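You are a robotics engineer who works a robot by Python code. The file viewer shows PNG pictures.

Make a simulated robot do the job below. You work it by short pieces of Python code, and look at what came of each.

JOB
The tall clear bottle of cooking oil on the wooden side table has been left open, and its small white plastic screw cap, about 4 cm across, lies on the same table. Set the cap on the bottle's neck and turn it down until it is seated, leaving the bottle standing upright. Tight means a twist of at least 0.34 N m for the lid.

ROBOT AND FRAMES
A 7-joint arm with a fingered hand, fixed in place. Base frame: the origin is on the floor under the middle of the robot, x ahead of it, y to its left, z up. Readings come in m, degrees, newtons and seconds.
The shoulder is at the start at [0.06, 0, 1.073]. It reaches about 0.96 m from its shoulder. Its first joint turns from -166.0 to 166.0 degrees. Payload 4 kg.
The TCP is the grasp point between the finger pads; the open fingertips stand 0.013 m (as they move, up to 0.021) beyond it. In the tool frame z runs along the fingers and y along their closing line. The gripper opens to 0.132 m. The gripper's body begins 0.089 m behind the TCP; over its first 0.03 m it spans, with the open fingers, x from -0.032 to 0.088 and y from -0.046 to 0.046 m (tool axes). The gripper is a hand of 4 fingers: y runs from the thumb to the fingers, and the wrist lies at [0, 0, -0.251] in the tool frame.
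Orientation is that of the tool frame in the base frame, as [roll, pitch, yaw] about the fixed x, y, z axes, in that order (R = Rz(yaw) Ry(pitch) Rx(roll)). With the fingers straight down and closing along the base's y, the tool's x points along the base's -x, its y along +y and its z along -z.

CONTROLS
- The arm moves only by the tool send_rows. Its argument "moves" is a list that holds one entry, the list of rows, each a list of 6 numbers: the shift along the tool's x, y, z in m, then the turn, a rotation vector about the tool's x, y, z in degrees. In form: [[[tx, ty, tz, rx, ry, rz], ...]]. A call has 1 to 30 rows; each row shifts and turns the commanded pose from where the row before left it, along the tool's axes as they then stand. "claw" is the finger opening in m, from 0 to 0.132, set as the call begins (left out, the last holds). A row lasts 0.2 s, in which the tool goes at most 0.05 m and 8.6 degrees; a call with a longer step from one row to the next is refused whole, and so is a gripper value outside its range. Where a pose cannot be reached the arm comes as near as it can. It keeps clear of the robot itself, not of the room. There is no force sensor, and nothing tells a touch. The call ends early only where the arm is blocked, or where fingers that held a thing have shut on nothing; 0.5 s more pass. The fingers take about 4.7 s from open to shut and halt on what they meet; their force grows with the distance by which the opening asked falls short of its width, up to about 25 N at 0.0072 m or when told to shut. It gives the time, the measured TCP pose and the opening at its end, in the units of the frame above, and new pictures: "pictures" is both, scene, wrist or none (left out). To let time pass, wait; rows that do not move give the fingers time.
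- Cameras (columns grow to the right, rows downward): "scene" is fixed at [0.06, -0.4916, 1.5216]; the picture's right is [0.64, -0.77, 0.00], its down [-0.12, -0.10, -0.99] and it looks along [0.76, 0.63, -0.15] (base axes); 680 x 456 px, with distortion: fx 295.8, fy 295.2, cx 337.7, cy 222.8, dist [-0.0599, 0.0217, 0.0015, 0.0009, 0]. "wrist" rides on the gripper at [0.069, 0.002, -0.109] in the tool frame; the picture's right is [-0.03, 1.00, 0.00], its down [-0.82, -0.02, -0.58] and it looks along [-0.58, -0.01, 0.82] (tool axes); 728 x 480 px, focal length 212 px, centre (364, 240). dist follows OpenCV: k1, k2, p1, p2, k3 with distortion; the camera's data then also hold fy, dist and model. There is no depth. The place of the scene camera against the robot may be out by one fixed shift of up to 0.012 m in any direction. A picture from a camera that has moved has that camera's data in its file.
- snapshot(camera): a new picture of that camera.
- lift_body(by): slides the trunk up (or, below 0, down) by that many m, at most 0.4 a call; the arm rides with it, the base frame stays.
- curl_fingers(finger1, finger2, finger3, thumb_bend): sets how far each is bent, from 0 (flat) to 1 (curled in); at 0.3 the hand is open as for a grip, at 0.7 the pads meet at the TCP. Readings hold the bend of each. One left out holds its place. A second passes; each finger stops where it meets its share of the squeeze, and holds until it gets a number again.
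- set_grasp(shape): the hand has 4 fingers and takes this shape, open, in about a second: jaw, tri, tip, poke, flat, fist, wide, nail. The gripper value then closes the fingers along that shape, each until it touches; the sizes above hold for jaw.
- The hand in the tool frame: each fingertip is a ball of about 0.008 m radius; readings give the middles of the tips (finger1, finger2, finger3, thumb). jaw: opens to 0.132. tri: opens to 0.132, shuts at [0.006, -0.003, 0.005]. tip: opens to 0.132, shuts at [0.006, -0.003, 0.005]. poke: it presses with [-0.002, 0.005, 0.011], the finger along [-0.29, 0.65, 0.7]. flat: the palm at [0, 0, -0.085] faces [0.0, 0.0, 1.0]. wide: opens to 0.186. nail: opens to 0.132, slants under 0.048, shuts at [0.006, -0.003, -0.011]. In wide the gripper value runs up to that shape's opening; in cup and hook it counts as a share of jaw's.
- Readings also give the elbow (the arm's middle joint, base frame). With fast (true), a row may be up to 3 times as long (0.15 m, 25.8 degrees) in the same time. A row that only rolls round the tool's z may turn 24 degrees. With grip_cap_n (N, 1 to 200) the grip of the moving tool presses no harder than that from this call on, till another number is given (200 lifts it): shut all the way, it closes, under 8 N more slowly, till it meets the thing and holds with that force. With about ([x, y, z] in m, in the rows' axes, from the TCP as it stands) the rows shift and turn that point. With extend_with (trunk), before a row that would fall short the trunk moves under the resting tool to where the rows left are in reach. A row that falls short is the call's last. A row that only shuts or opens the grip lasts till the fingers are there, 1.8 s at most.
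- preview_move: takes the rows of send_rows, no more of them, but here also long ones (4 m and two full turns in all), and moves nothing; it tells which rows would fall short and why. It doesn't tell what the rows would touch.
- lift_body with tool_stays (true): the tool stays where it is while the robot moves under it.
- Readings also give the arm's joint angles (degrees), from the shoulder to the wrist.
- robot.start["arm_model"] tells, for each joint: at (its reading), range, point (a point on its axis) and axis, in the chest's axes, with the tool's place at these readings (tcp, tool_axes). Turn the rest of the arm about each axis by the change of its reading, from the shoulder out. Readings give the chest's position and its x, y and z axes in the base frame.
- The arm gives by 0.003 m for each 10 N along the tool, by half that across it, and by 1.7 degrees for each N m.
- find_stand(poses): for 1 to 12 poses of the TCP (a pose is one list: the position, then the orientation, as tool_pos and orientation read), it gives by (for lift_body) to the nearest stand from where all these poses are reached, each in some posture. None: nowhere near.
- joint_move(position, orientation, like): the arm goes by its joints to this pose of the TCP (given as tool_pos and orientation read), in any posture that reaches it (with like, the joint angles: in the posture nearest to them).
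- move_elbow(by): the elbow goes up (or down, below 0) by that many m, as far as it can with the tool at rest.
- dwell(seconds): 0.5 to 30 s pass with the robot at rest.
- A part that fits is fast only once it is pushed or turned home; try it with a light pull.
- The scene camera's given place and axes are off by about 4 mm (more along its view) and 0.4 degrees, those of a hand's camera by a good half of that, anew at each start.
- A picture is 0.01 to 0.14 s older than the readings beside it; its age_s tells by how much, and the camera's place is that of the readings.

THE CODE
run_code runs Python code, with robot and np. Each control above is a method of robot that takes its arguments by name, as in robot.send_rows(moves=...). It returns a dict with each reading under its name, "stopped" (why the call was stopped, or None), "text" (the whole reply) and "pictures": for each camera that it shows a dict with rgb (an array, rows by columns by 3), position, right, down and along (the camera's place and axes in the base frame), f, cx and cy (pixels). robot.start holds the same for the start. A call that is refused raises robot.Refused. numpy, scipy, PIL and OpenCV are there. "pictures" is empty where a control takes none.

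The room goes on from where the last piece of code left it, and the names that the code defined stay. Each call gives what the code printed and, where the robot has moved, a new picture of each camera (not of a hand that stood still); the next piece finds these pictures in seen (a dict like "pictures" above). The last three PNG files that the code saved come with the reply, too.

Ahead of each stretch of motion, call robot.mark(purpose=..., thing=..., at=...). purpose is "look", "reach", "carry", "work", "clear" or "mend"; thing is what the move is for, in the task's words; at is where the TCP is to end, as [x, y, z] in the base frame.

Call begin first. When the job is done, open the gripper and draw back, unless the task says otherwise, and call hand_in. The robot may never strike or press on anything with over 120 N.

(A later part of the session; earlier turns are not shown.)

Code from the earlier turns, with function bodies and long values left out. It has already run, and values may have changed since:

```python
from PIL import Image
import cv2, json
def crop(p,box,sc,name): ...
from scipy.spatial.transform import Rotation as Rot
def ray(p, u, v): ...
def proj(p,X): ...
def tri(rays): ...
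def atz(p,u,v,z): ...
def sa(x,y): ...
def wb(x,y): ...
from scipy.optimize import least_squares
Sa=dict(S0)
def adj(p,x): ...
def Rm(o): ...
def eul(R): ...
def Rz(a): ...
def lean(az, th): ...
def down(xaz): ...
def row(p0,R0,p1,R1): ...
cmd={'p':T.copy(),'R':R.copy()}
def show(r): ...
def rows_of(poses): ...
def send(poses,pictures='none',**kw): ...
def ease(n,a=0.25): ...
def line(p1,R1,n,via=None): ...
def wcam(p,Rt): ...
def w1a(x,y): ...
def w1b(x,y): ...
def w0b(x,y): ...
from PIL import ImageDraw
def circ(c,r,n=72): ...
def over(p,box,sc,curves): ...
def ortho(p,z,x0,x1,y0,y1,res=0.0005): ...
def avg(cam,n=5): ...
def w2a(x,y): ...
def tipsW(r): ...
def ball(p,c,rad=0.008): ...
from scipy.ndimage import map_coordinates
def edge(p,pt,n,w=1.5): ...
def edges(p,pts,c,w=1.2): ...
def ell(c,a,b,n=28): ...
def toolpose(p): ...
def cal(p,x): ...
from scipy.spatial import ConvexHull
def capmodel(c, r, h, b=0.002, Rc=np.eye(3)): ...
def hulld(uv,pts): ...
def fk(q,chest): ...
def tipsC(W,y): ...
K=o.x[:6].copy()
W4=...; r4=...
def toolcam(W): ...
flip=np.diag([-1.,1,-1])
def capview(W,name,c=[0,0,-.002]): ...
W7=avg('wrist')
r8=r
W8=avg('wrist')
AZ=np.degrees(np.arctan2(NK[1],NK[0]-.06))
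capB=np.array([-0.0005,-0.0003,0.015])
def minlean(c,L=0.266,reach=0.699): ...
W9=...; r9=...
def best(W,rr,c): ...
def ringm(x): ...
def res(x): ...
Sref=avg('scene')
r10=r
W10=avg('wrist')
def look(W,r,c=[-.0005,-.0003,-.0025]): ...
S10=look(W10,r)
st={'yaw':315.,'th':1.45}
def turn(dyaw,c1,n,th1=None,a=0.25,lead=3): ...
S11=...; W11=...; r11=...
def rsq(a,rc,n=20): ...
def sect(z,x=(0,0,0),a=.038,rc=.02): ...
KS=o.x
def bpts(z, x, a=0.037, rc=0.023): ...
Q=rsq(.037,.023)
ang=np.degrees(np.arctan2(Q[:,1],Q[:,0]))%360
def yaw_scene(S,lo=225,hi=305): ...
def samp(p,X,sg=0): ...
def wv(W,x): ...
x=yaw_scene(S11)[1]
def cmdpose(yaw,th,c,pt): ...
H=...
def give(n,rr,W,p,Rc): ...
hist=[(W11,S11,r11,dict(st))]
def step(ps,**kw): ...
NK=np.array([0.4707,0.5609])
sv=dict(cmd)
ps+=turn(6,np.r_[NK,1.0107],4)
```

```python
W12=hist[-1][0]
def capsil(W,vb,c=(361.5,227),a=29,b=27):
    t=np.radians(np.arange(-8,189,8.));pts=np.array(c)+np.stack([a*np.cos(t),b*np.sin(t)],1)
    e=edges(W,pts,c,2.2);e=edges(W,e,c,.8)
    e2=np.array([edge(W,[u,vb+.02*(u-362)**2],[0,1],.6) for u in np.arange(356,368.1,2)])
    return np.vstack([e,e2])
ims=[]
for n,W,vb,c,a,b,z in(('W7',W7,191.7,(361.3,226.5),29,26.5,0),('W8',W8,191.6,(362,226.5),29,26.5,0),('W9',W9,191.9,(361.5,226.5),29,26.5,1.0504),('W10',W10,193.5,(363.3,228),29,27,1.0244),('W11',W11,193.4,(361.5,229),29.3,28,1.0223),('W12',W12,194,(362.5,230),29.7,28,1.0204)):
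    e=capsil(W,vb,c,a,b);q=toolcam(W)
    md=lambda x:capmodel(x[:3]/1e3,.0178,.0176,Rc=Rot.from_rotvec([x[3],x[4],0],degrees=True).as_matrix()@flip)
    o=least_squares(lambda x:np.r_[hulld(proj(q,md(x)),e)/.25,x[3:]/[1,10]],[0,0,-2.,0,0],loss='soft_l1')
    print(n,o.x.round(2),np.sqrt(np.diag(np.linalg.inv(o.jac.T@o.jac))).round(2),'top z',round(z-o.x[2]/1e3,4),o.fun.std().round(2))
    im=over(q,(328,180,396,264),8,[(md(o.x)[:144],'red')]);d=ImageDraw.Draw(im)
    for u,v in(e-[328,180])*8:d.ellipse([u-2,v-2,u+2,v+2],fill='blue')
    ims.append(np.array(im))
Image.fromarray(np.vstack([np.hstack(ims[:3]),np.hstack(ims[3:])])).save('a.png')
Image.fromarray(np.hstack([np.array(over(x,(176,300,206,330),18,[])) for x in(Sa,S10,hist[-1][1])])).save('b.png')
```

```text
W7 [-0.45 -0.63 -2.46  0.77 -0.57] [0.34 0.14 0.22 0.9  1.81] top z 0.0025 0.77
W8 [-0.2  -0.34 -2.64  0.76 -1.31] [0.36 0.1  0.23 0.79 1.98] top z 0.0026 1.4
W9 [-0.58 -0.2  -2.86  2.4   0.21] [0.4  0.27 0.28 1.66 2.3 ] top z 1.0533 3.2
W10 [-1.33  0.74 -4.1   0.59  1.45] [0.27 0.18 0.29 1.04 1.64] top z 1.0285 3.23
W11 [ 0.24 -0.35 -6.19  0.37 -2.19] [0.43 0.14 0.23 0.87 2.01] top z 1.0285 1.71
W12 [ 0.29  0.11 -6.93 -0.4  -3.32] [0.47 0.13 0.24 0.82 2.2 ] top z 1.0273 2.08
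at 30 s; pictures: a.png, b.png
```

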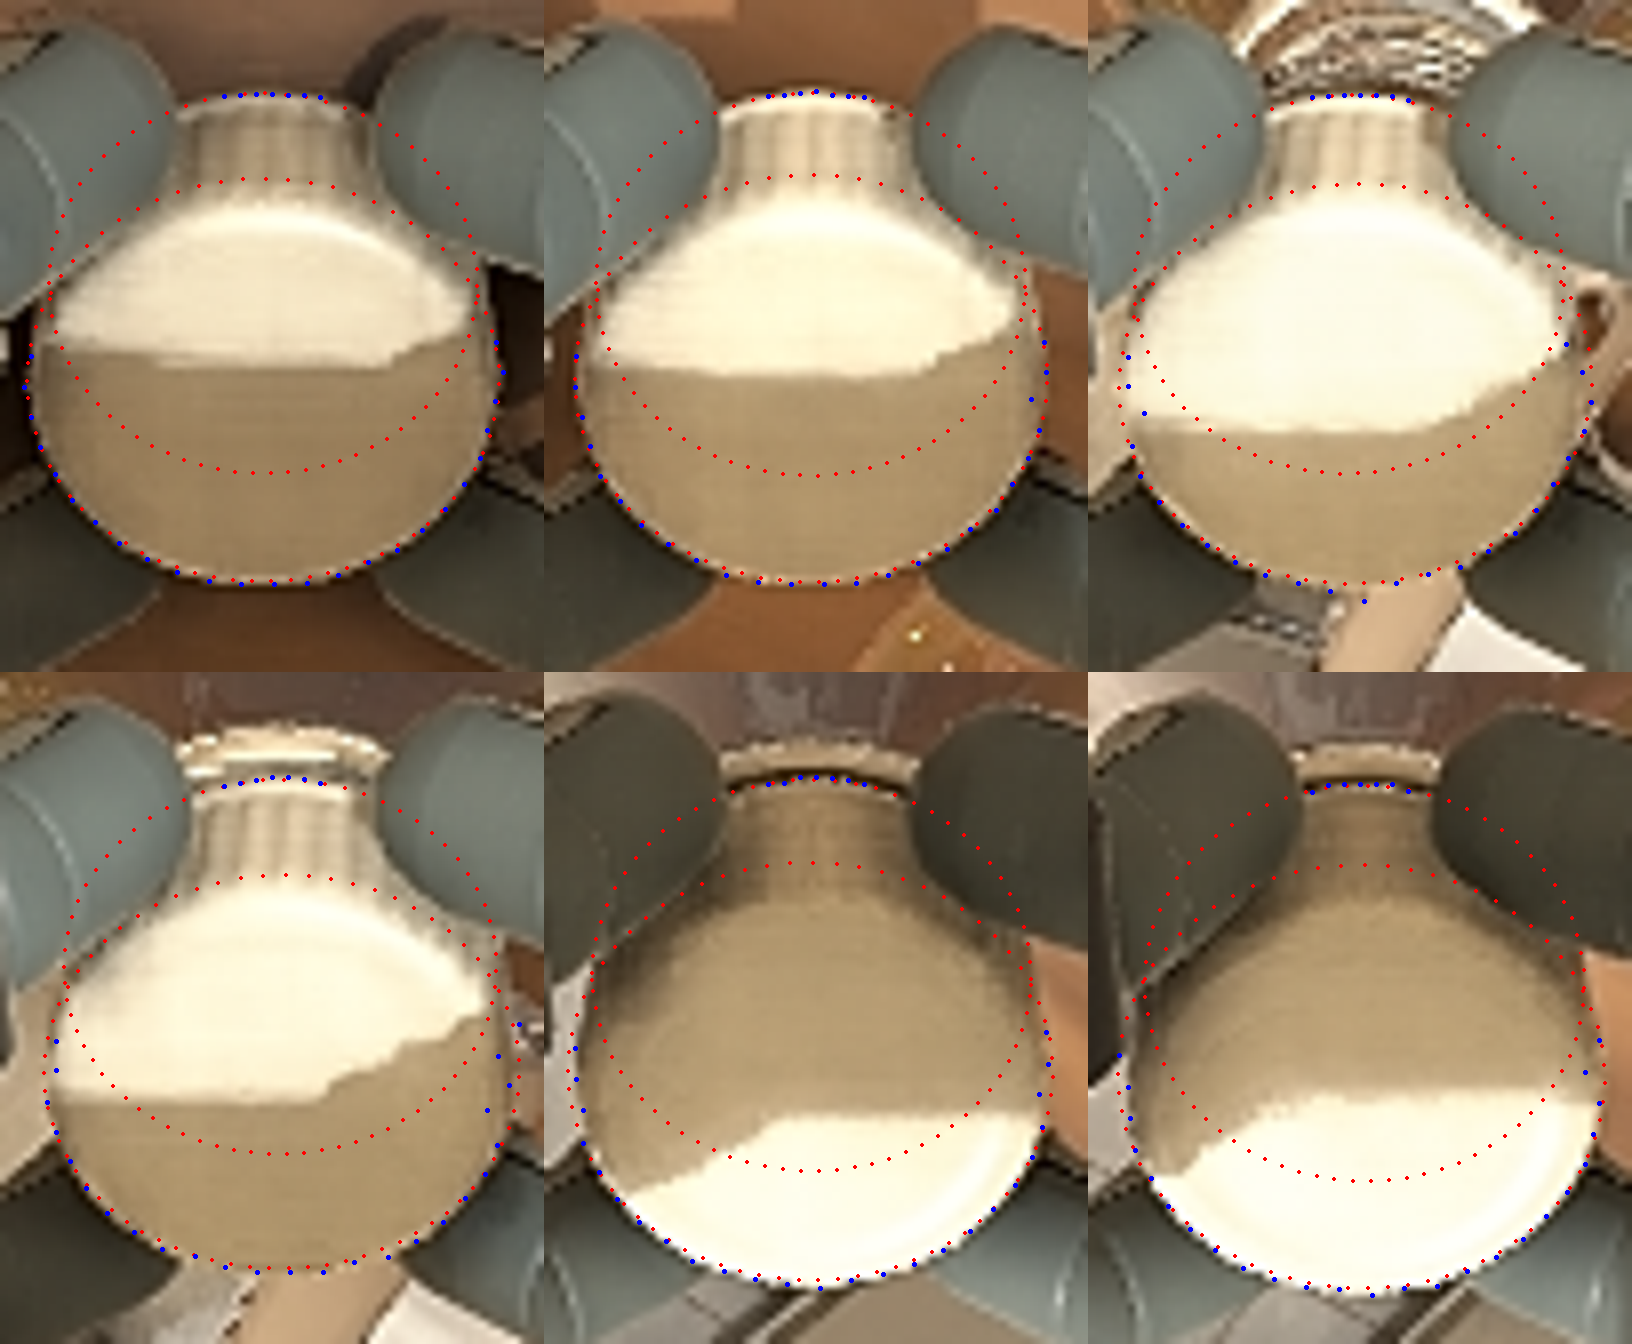

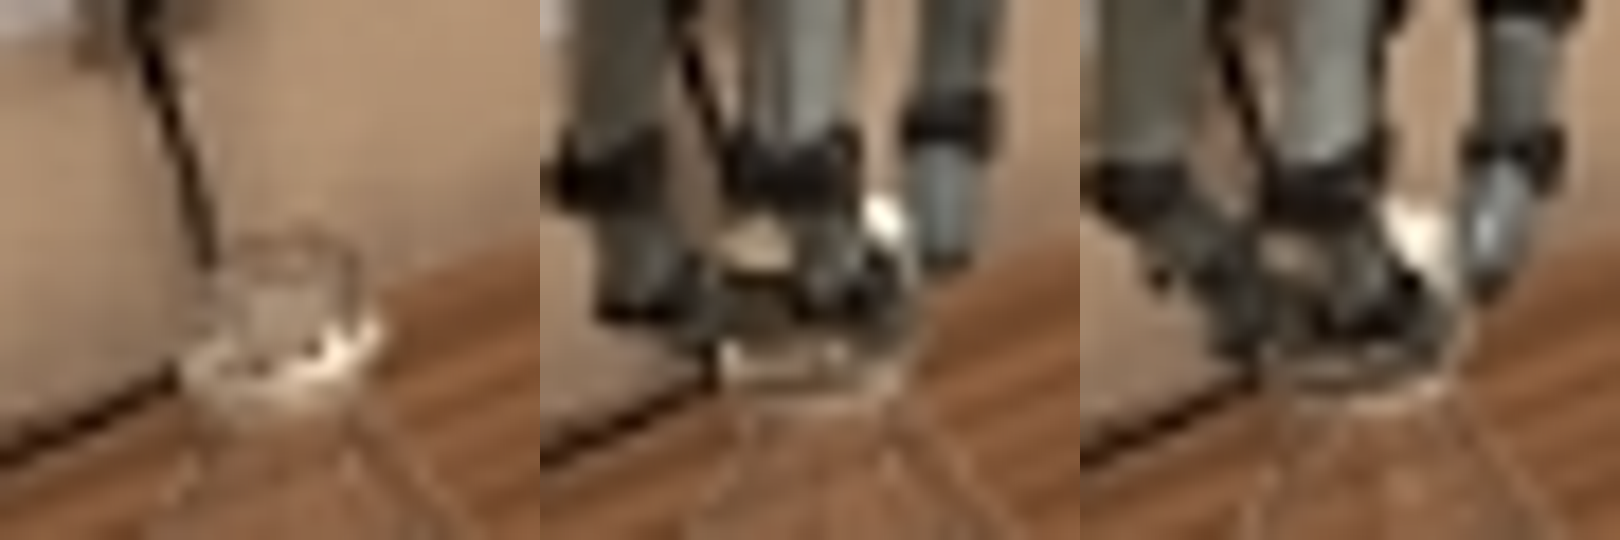

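```python
def chain(*fs):
    sv=dict(cmd);ps=[]
    for f in fs:
        ps+=f();cmd['p'],cmd['R']=ps[-1]
    cmd.update(sv);return ps
def step(ps,purpose='work',thing='white screw cap',**kw):
    robot.mark(purpose=purpose,thing=thing,at=np.round(ps[-1][0],4).tolist())
    r=send(ps,pictures='none',**kw);W=avg('wrist');S=avg('scene');hist.append((W,S,r,dict(st),dict(cmd)))
    give('now',r,W,cmd['p'],cmd['R']);print('hand yaw',st['yaw'],'bottle',yaw_scene(S))
    Image.fromarray(np.hstack([np.array(over(h[0],(330,178,395,262),9,[])) for h in hist[-3:]])).save('a.png')
    Image.fromarray(np.hstack([np.array(over(h[1],(165,285,225,395),8,[])) for h in hist[-3:]])).save('b.png')
    return r
ps=chain(lambda:turn(0,np.r_[NK,1.0148],3,lead=1),lambda:turn(-18,np.r_[NK,1.0148],6))
r=step(ps,'mend','bottle of cooking oil')
```

```text
t 33.0 stopped None pos [0.4703, 0.5607, 1.0216] ori [179.0, 0.3, 147.2] w 0.0151
 err mm [-0.3 -0.1  0.8] rot err [-0.49  0.06  0.2 ]
 q [-53.9, 69.8, 0.0, 20.2, -0.2, 89.0, -3.3] trunk [-0.59, 0.0] 
 tips [[0.0185, 0.013, 0.0041], [-0.0181, 0.0138, 0.0041], [-0.0178, -0.0146, 0.0036], [0.0201, -0.012, 0.0045]] bend [0.68, 0.67, 0.66, 0.66]
now fk [-0.8 -0.1  1.1] [-0.48  0.1   0.2 ] | read [-0.3 -0.1  0.8] [-0.49  0.06  0.2 ] | cam [-0.6  2.3 -0.2] [-0.56  0.09  0.25] 1.143
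hand yaw 147.0 bottle (np.float64(3.252621856393226), array([ 0.02  ,  0.4671, -0.2976,  0.9988]))
at 33 s; pictures: scene, wrist, a.png, b.png
```

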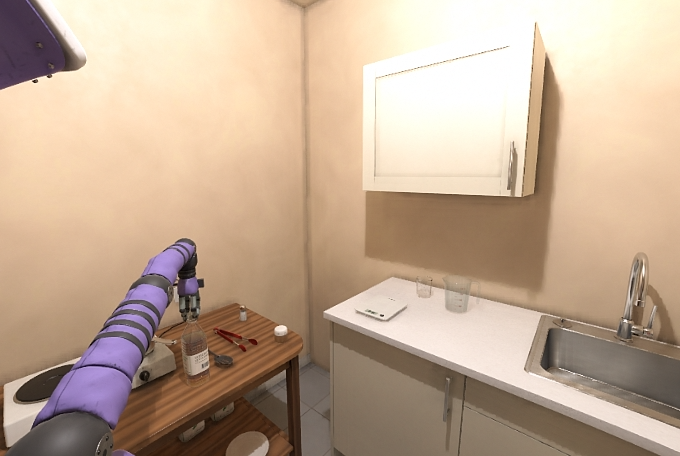

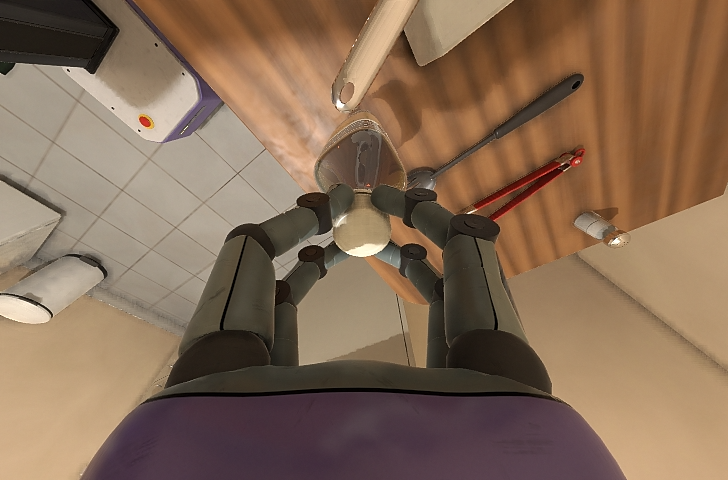

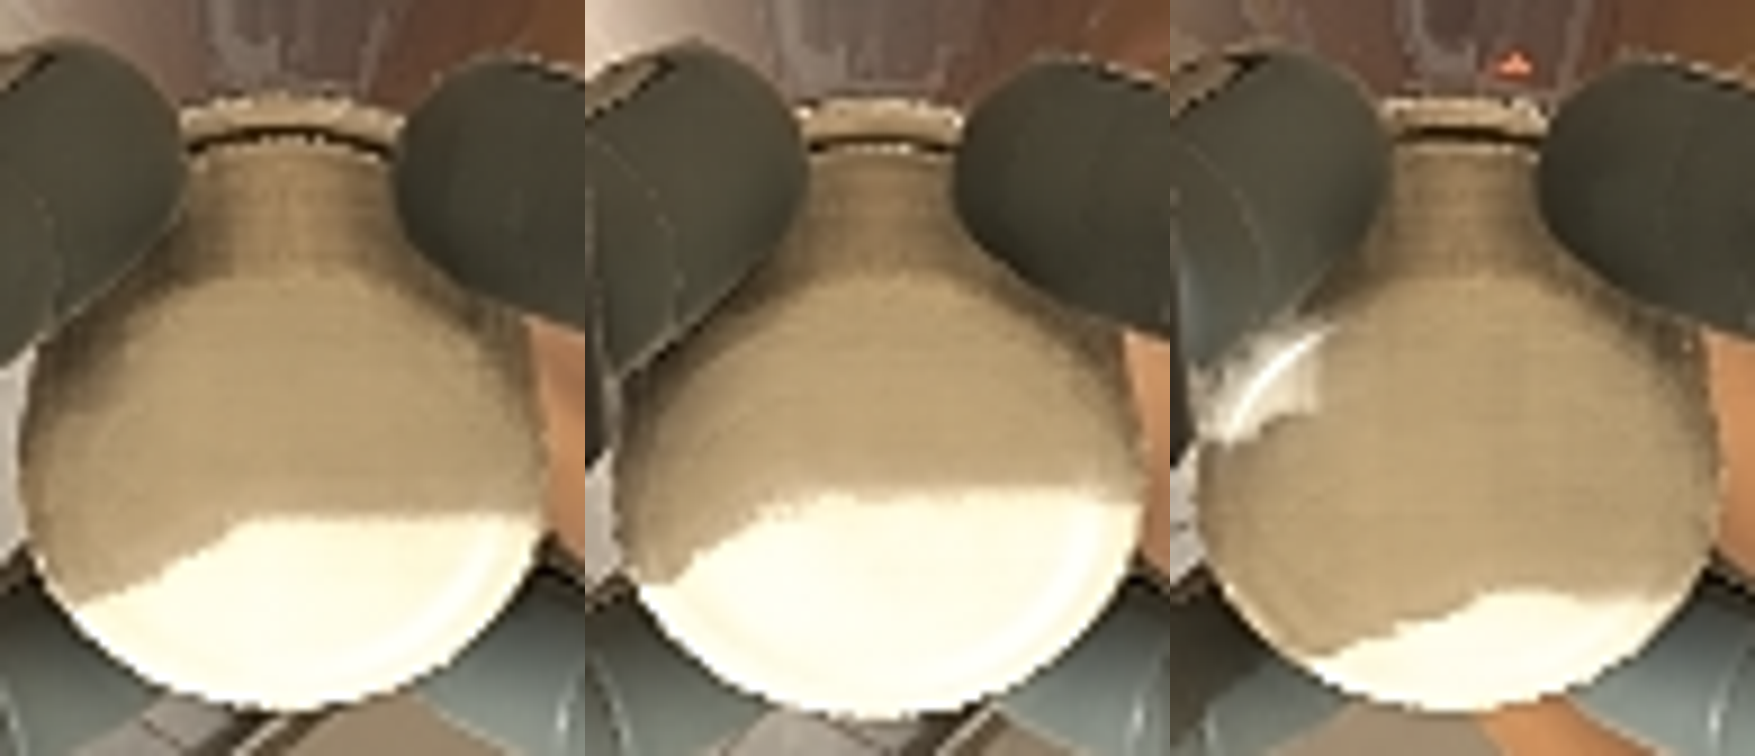

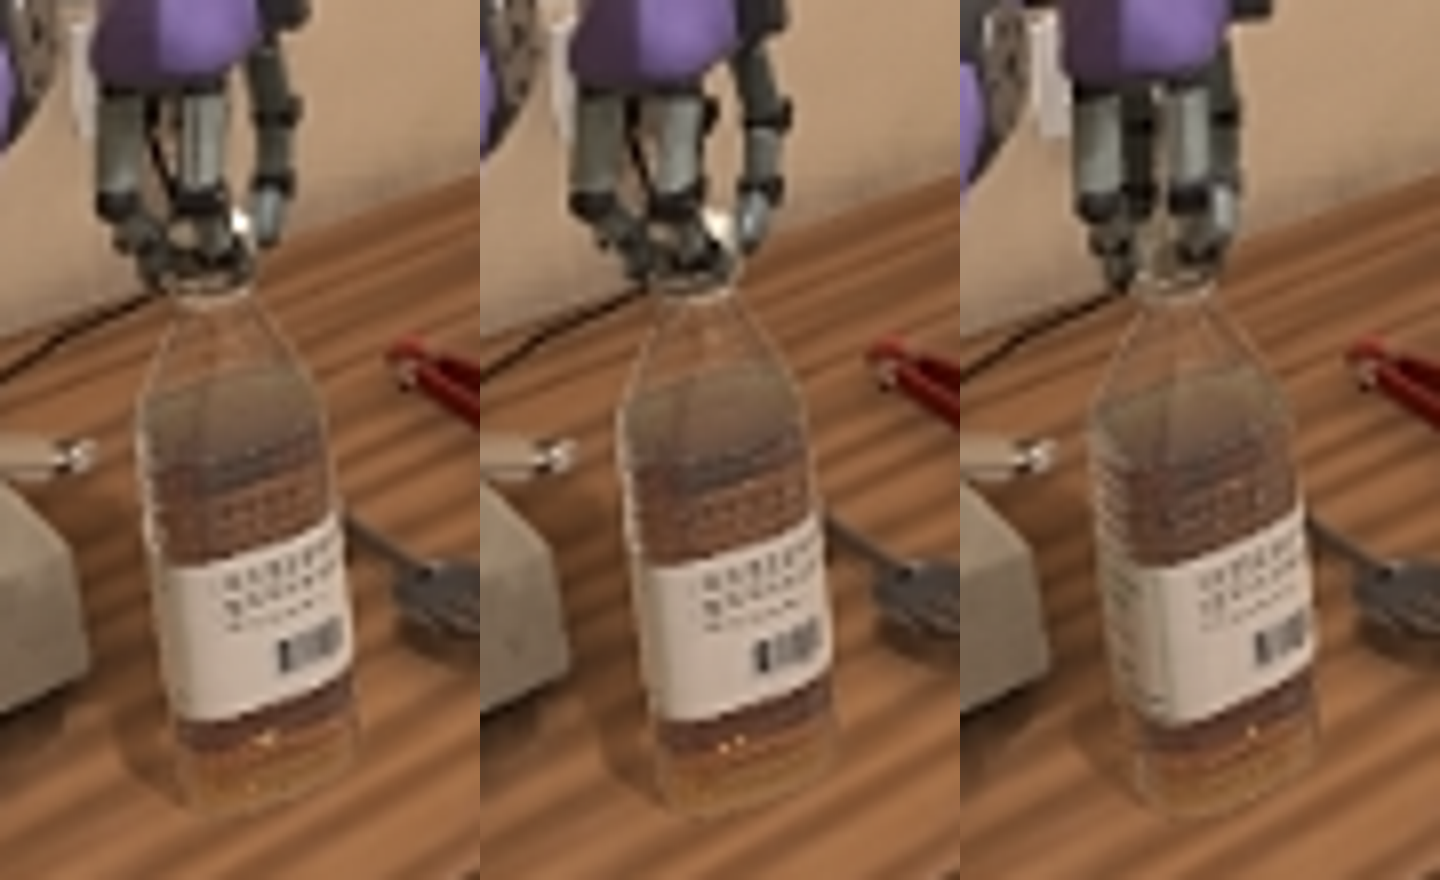

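```python
ps=chain(lambda:[(cmd['p'],cmd['R'])]*3,lambda:turn(-8,np.r_[NK,1.0255],3,th1=2.1,lead=1),lambda:turn(-160,np.r_[NK,1.0255],10))
print(np.array(rows_of(ps)).round(4))
r=step(ps,'reach',claw=0.029)
```

```text
[[  0.       0.       0.       0.       0.       0.    ]
 [  0.       0.       0.       0.       0.       0.    ]
 [  0.       0.       0.       0.       0.       0.    ]
 [ -0.       0.0001  -0.0031  -0.1852  -0.0141  -2.2857]
 [ -0.       0.0001  -0.0046  -0.2764  -0.0349  -3.4286]
 [ -0.       0.0001  -0.0031  -0.1829  -0.0324  -2.2857]
 [  0.       0.       0.      -0.       0.      -4.2105]
 [  0.       0.       0.       0.       0.     -12.6316]
 [  0.       0.       0.      -0.       0.     -21.0526]
 [  0.       0.       0.       0.       0.     -21.0526]
 [  0.       0.       0.       0.       0.     -21.0526]
 [  0.       0.       0.      -0.       0.     -21.0526]
 [  0.       0.       0.       0.       0.     -21.0526]
 [  0.       0.       0.      -0.       0.     -21.0526]
 [  0.       0.       0.       0.       0.     -12.6316]
 [  0.       0.       0.      -0.       0.      -4.2105]]
t 38.1 stopped None pos [0.4702, 0.5602, 1.0326] ori [-178.0, 0.4, -45.1] w 0.0302
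 err mm [-0.4 -0.5  1.1] rot err [ 0.    0.11 -0.11]
 q [-50.0, 66.8, 18.0, 25.5, -16.5, 86.7, -167.3] trunk [-0.59, 0.0] 
 tips [[0.0183, 0.0219, 0.0046], [-0.0182, 0.0227, 0.005], [-0.0178, -0.0231, 0.0046], [0.0184, -0.0231, 0.0049]] bend [0.61, 0.61, 0.61, 0.61]
now fk [-1.1 -0.6  2.6] [ 0.09  0.12 -0.05] | read [-0.4 -0.5  1.1] [ 0.    0.11 -0.11] | cam [0.  1.  1.3] [ 0.08  0.21 -0.13] 1.1431
hand yaw 315.0 bottle (np.float64(4.692199117737585), array([-0.0654,  0.6367, -0.0039,  0.9858]))
at 38 s; pictures: scene, wrist, a.png, b.png
```

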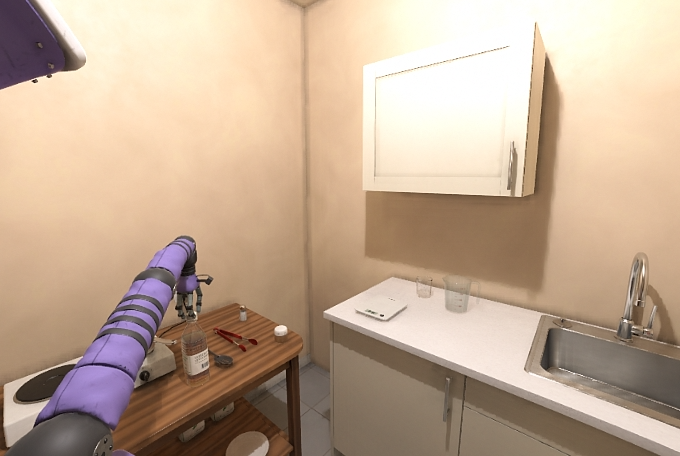

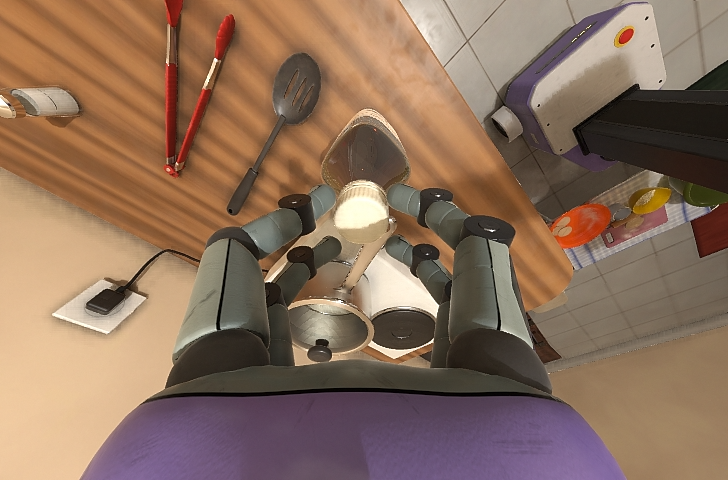

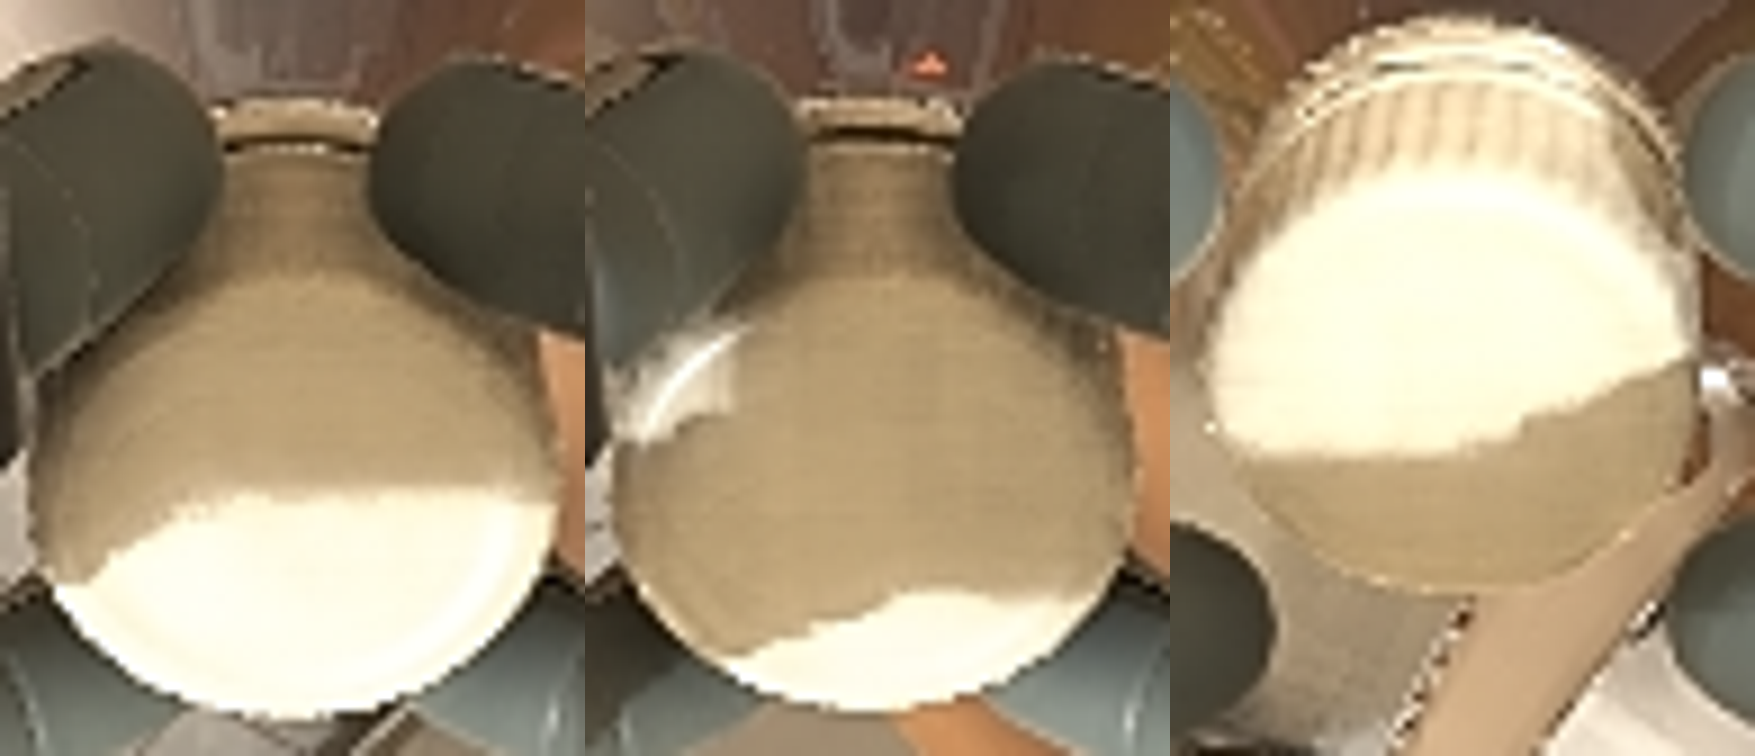

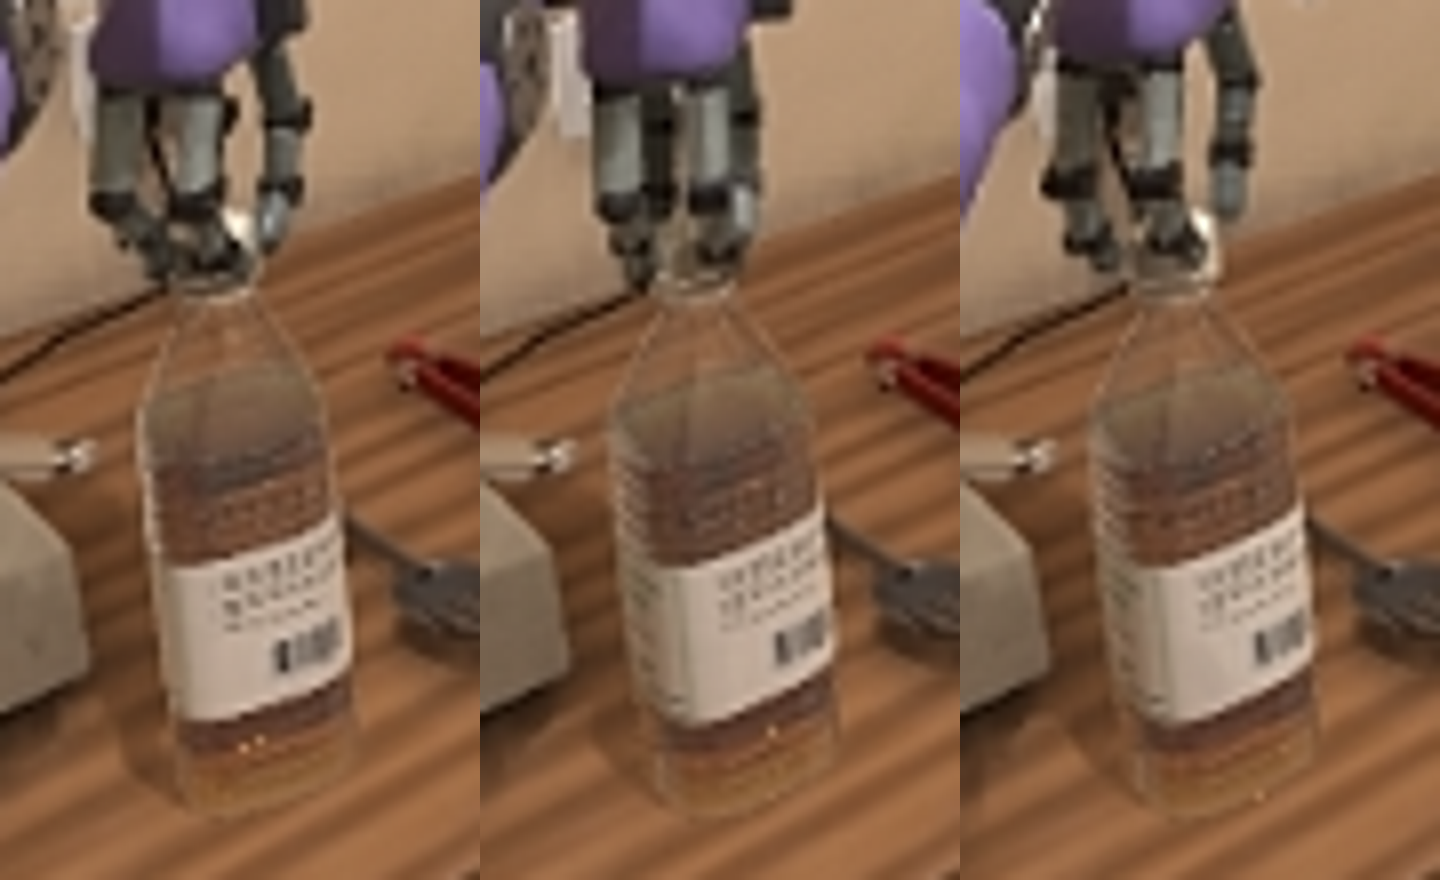

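```python
W14=hist[-1][0];r14=hist[-1][2]
def fitcap(W,x0,skip=None,w=1.2):
    q=toolcam(W);Rt=toolpose(W)[1]
    md=lambda x:capmodel(np.array(x[:3])/1e3,.0178,.0176,Rc=Rt.T)
    x=np.array(x0,float)
    for it in range(3):
        uv=proj(q,md(x));h=ConvexHull(uv);c=uv[h.vertices].mean(0);pts=[]
        for t in np.radians(np.r_[np.arange(-8,189,6.),np.arange(261,280,2.)]):
            d=np.array([np.cos(t),np.sin(t)]);e=h.equations;k=-(e[:,:2]@c+e[:,2])/(e[:,:2]@d+1e-12);pts.append(c+d*k[k>0].min())
        e=edges(W,pts,c,w if it==0 else .7)
        x=least_squares(lambda x:hulld(proj(q,md(x)),e)/.25,x,loss='soft_l1').x
    im=over(q,(328,172,396,262),10,[(md(x)[:144],'red')]);d=ImageDraw.Draw(im)
    for u,v in(e-[328,172])*10:d.ellipse([u-2,v-2,u+2,v+2],fill='blue')
    return x,np.array(im)
x,im=fitcap(W14,[0,0,6]);print(x,np.array(r14['tool_pos'])+cmd['R']@x/1e3)
x2,im2=fitcap(hist[-2][0],[0,0,-6]);print(x2,np.array(hist[-2][2]['tool_pos'])+hist[-2][4]['R']@x2/1e3)
x3,im3=fitcap(W10,[-1,.7,-4]);print(x3,np.array(r10['tool_pos'])+Rm(r10['orientation'])@x3/1e3)
Image.fromarray(np.hstack([im,im2])).save('a.png')
Image.fromarray(np.vstack([np.array(over(W,b,20,[])) for W,b in((W9,(335,170,395,192)),(W10,(333,183,393,205)),(W14,(333,176,393,198)))])).save('b.png')
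```

```text
[-0.6347 -0.3871  7.4768] [0.4702 0.5611 1.0251]
[-0.4902 -0.048  -6.0846] [0.4706 0.5603 1.0277]
[-1.0253  0.4519 -4.2343] [0.4698 0.5607 1.0287]
at 38 s; pictures: a.png, b.png
```

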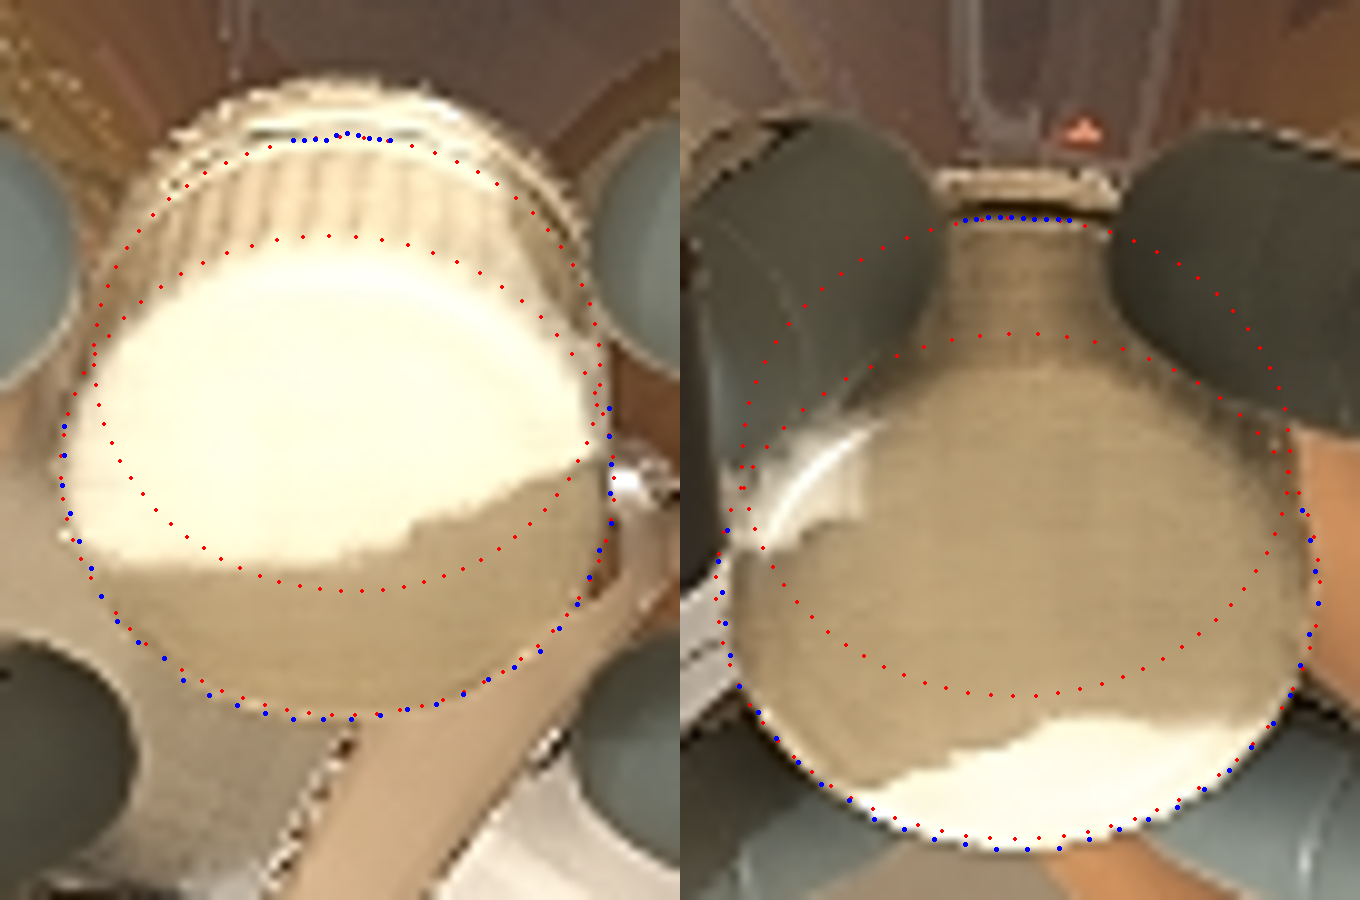

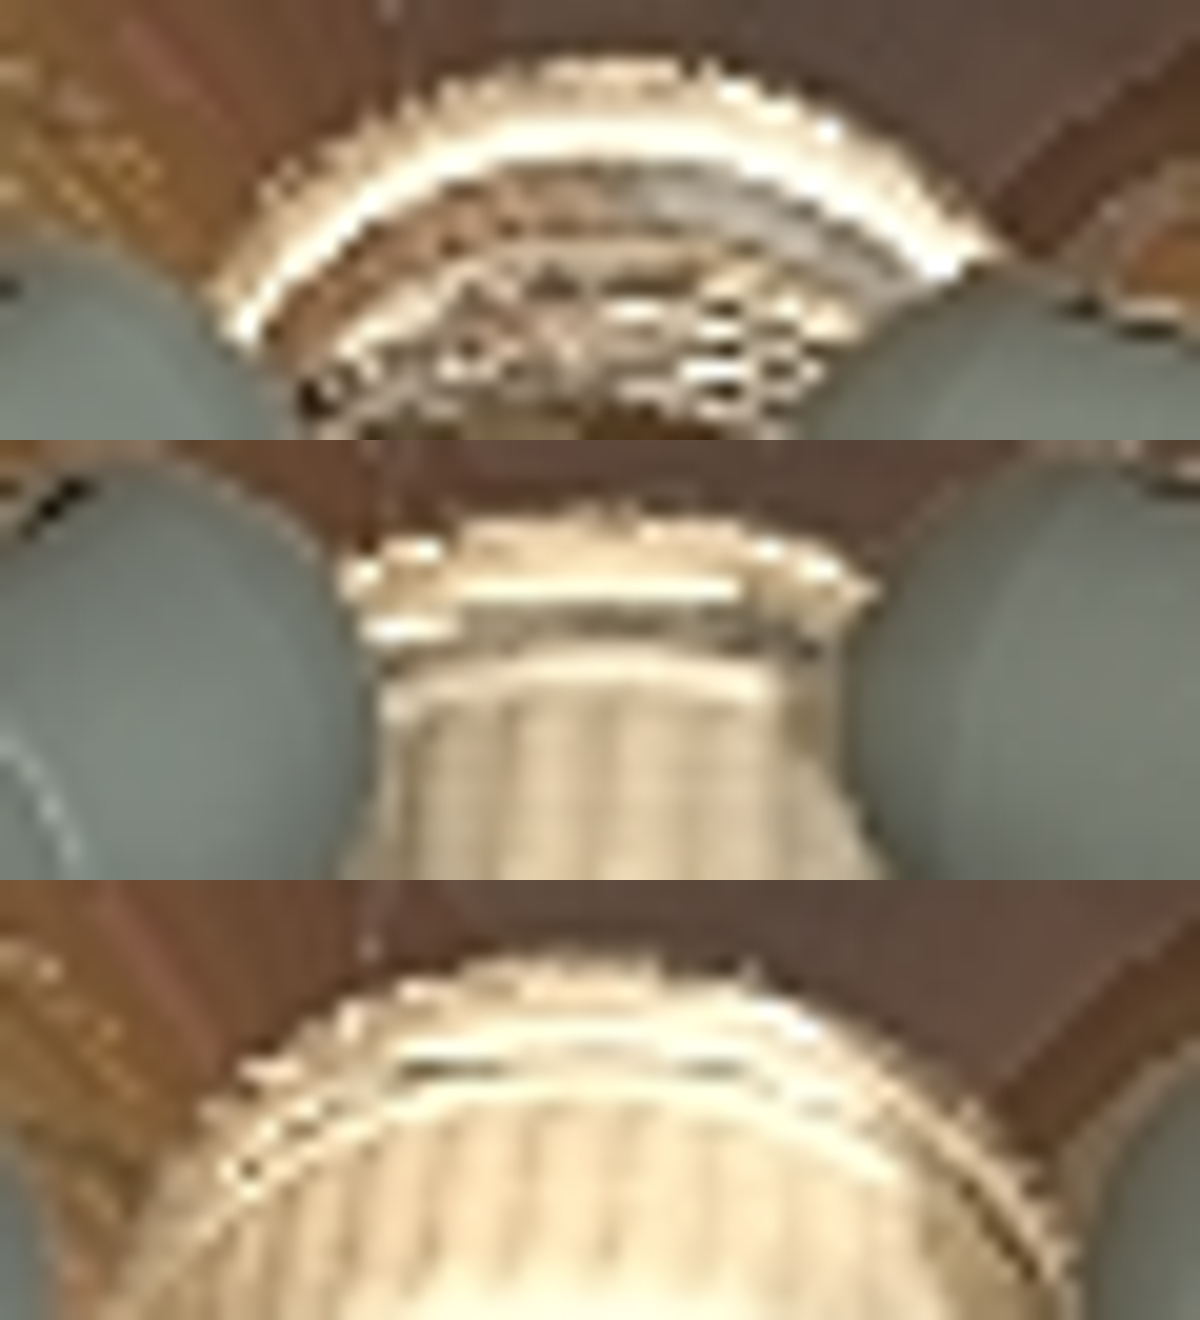

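```python
ps=chain(lambda:turn(0,np.r_[NK,1.0242],1,lead=1),lambda:[(cmd['p'],cmd['R'])]*3,lambda:turn(0,np.r_[NK,1.0215],2,th1=1.9,lead=1),lambda:turn(20,np.r_[NK,1.0212],6,th1=1.8))
r=step(ps,claw=0.0175,grip_cap_n=9)
```

```text
t 41.0 stopped None pos [0.4708, 0.5606, 1.0301] ori [-178.3, 0.9, -65.0] w 0.0197
 err mm [ 0.2 -0.1  2.9] rot err [ 0.08 -0.1  -0.01]
 q [-50.7, 67.5, 15.8, 24.4, -14.8, 87.1, -147.8] trunk [-0.59, 0.0] 
 tips [[0.0184, 0.0153, 0.0036], [-0.0178, 0.0141, 0.0041], [-0.0185, -0.0149, 0.0041], [0.0188, -0.0156, 0.0036]] bend [0.66, 0.67, 0.66, 0.64]
now fk [-1.  -0.3  3.1] [-0.04 -0.12 -0.03] | read [ 0.2 -0.1  2.9] [ 0.08 -0.1  -0.01] | cam [-1.2  0.2  1.9] [-0.04 -0.06  0.  ] 1.1431
hand yaw 295.0 bottle (np.float64(2.5213272832498017), array([-0.0332,  0.4494, -0.0386,  0.9947]))
at 41 s; pictures: scene, wrist, a.png, b.png
```

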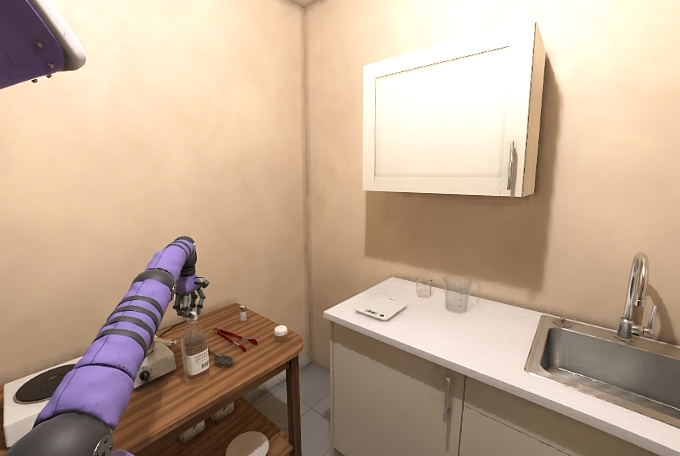

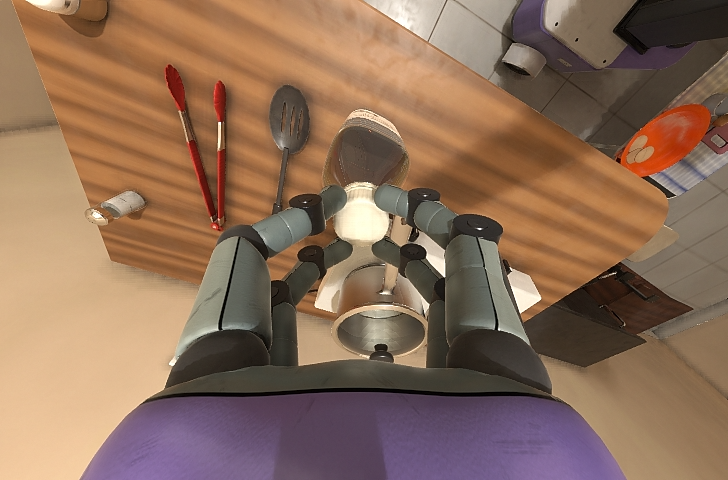

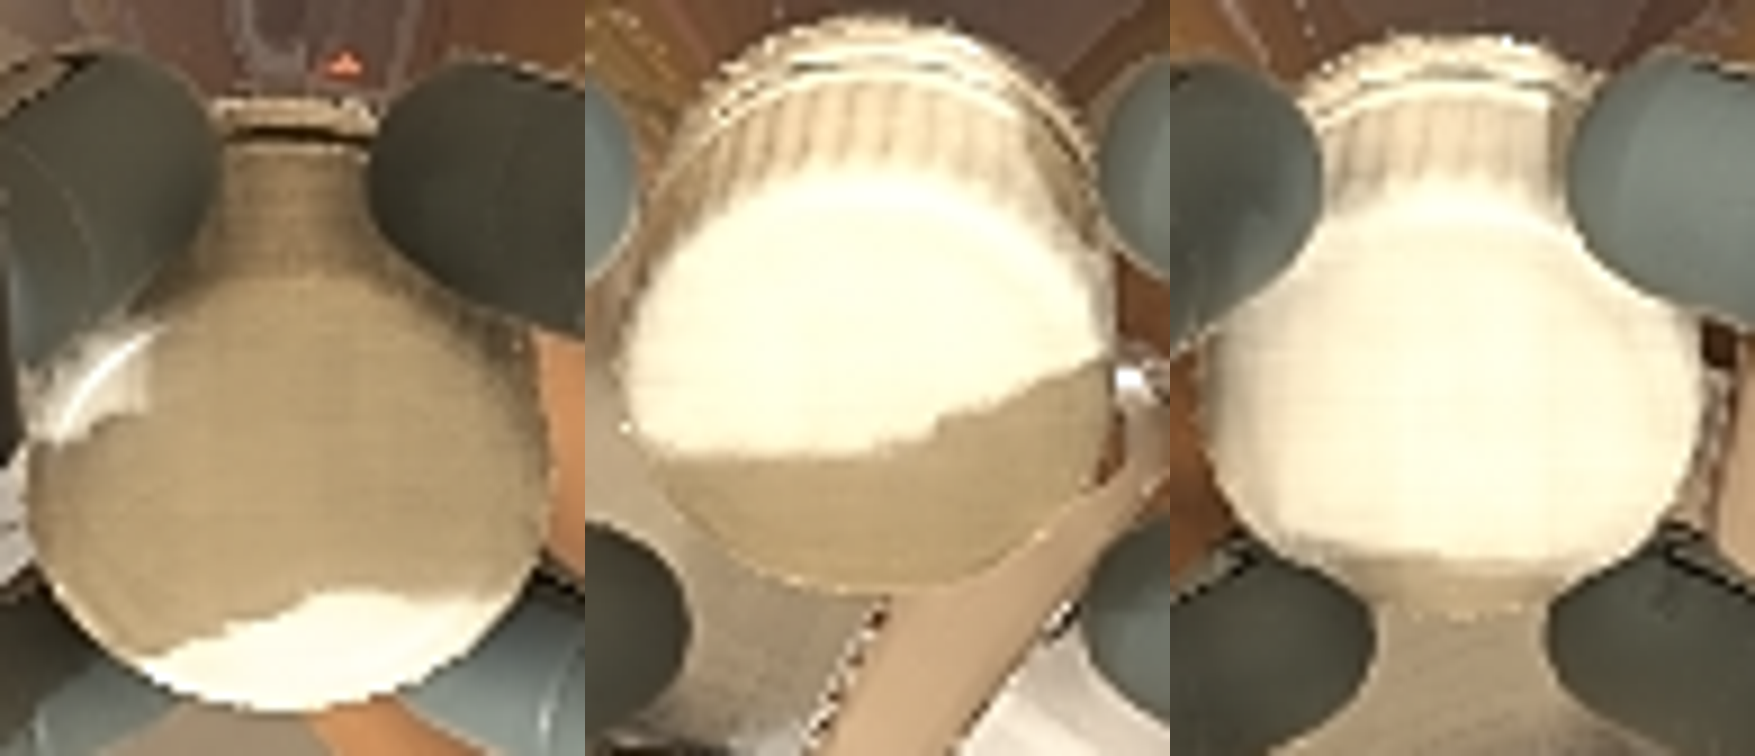

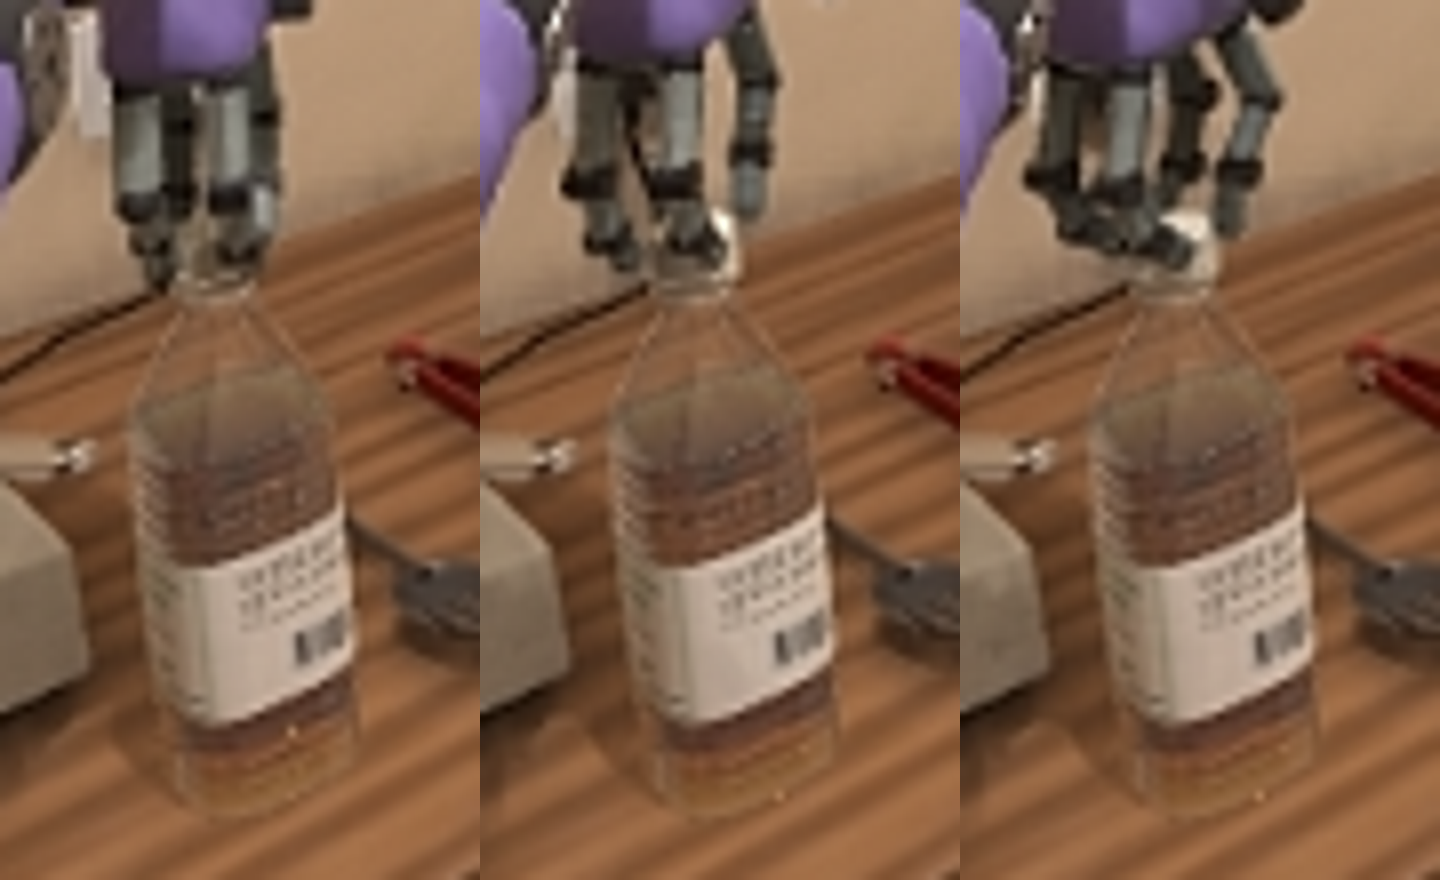

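```python
zc=1.0212
for d,dz in((60,.0012),(40,.0005)):
    zc-=dz
    r=step(turn(d,np.r_[NK,zc],int(d/6.3)+1,th1=1.7,a=.2))
    if abs(yaw_scene(hist[-1][1])[1][0])>2 or r['stopped']:break
```

```text
t 43.5 stopped None pos [0.4701, 0.5587, 1.0294] ori [-179.9, 1.7, -125.0] w 0.0197
 err mm [-0.5 -2.1  3.4] rot err [-0.04 -0.05 -0.  ]
 q [-51.9, 67.8, 9.7, 23.3, -9.1, 87.6, -89.4] trunk [-0.59, 0.0] 
 tips [[0.0184, 0.0153, 0.0036], [-0.0185, 0.0126, 0.004], [-0.0185, -0.0149, 0.0041], [0.0188, -0.0156, 0.0036]] bend [0.66, 0.67, 0.66, 0.64]
now fk [-0.4 -1.1  4. ] [-0.12 -0.    0.13] | read [-0.5 -2.1  3.4] [-0.04 -0.05 -0.  ] | cam [ 0.3 -0.8  3.6] [-0.08 -0.13  0.14] 1.1431
hand yaw 235.0 bottle (np.float64(13.80133355648826), array([-1.3431,  1.3442, -1.5395,  0.973 ]))
t 45.4 stopped None pos [0.4714, 0.5612, 1.03] ori [179.2, 1.3, -165.0] w 0.0205
 err mm [0.8 0.4 4.5] rot err [-0.26 -0.04  0.01]
 q [-52.9, 68.0, 5.6, 22.8, -5.5, 87.7, -50.1] trunk [-0.59, 0.0] 
 tips [[0.0184, 0.0153, 0.0036], [-0.0185, 0.0126, 0.004], [-0.0178, -0.0132, 0.004], [0.0188, -0.0156, 0.0036]] bend [0.66, 0.67, 0.67, 0.64]
now fk [-1.2  0.1  3.8] [-0.24 -0.17  0.17] | read [0.8 0.4 4.5] [-0.26 -0.04  0.01] | cam [-0.1  0.2  2.9] [-0.29 -0.3  -0.01] 1.1431
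hand yaw 195.0 bottle (np.float64(51.66421355702226), array([-37.0088,  -1.496 ,  -0.8641,   1.066 ]))
at 45 s; pictures: scene, wrist, a.png, b.png
```

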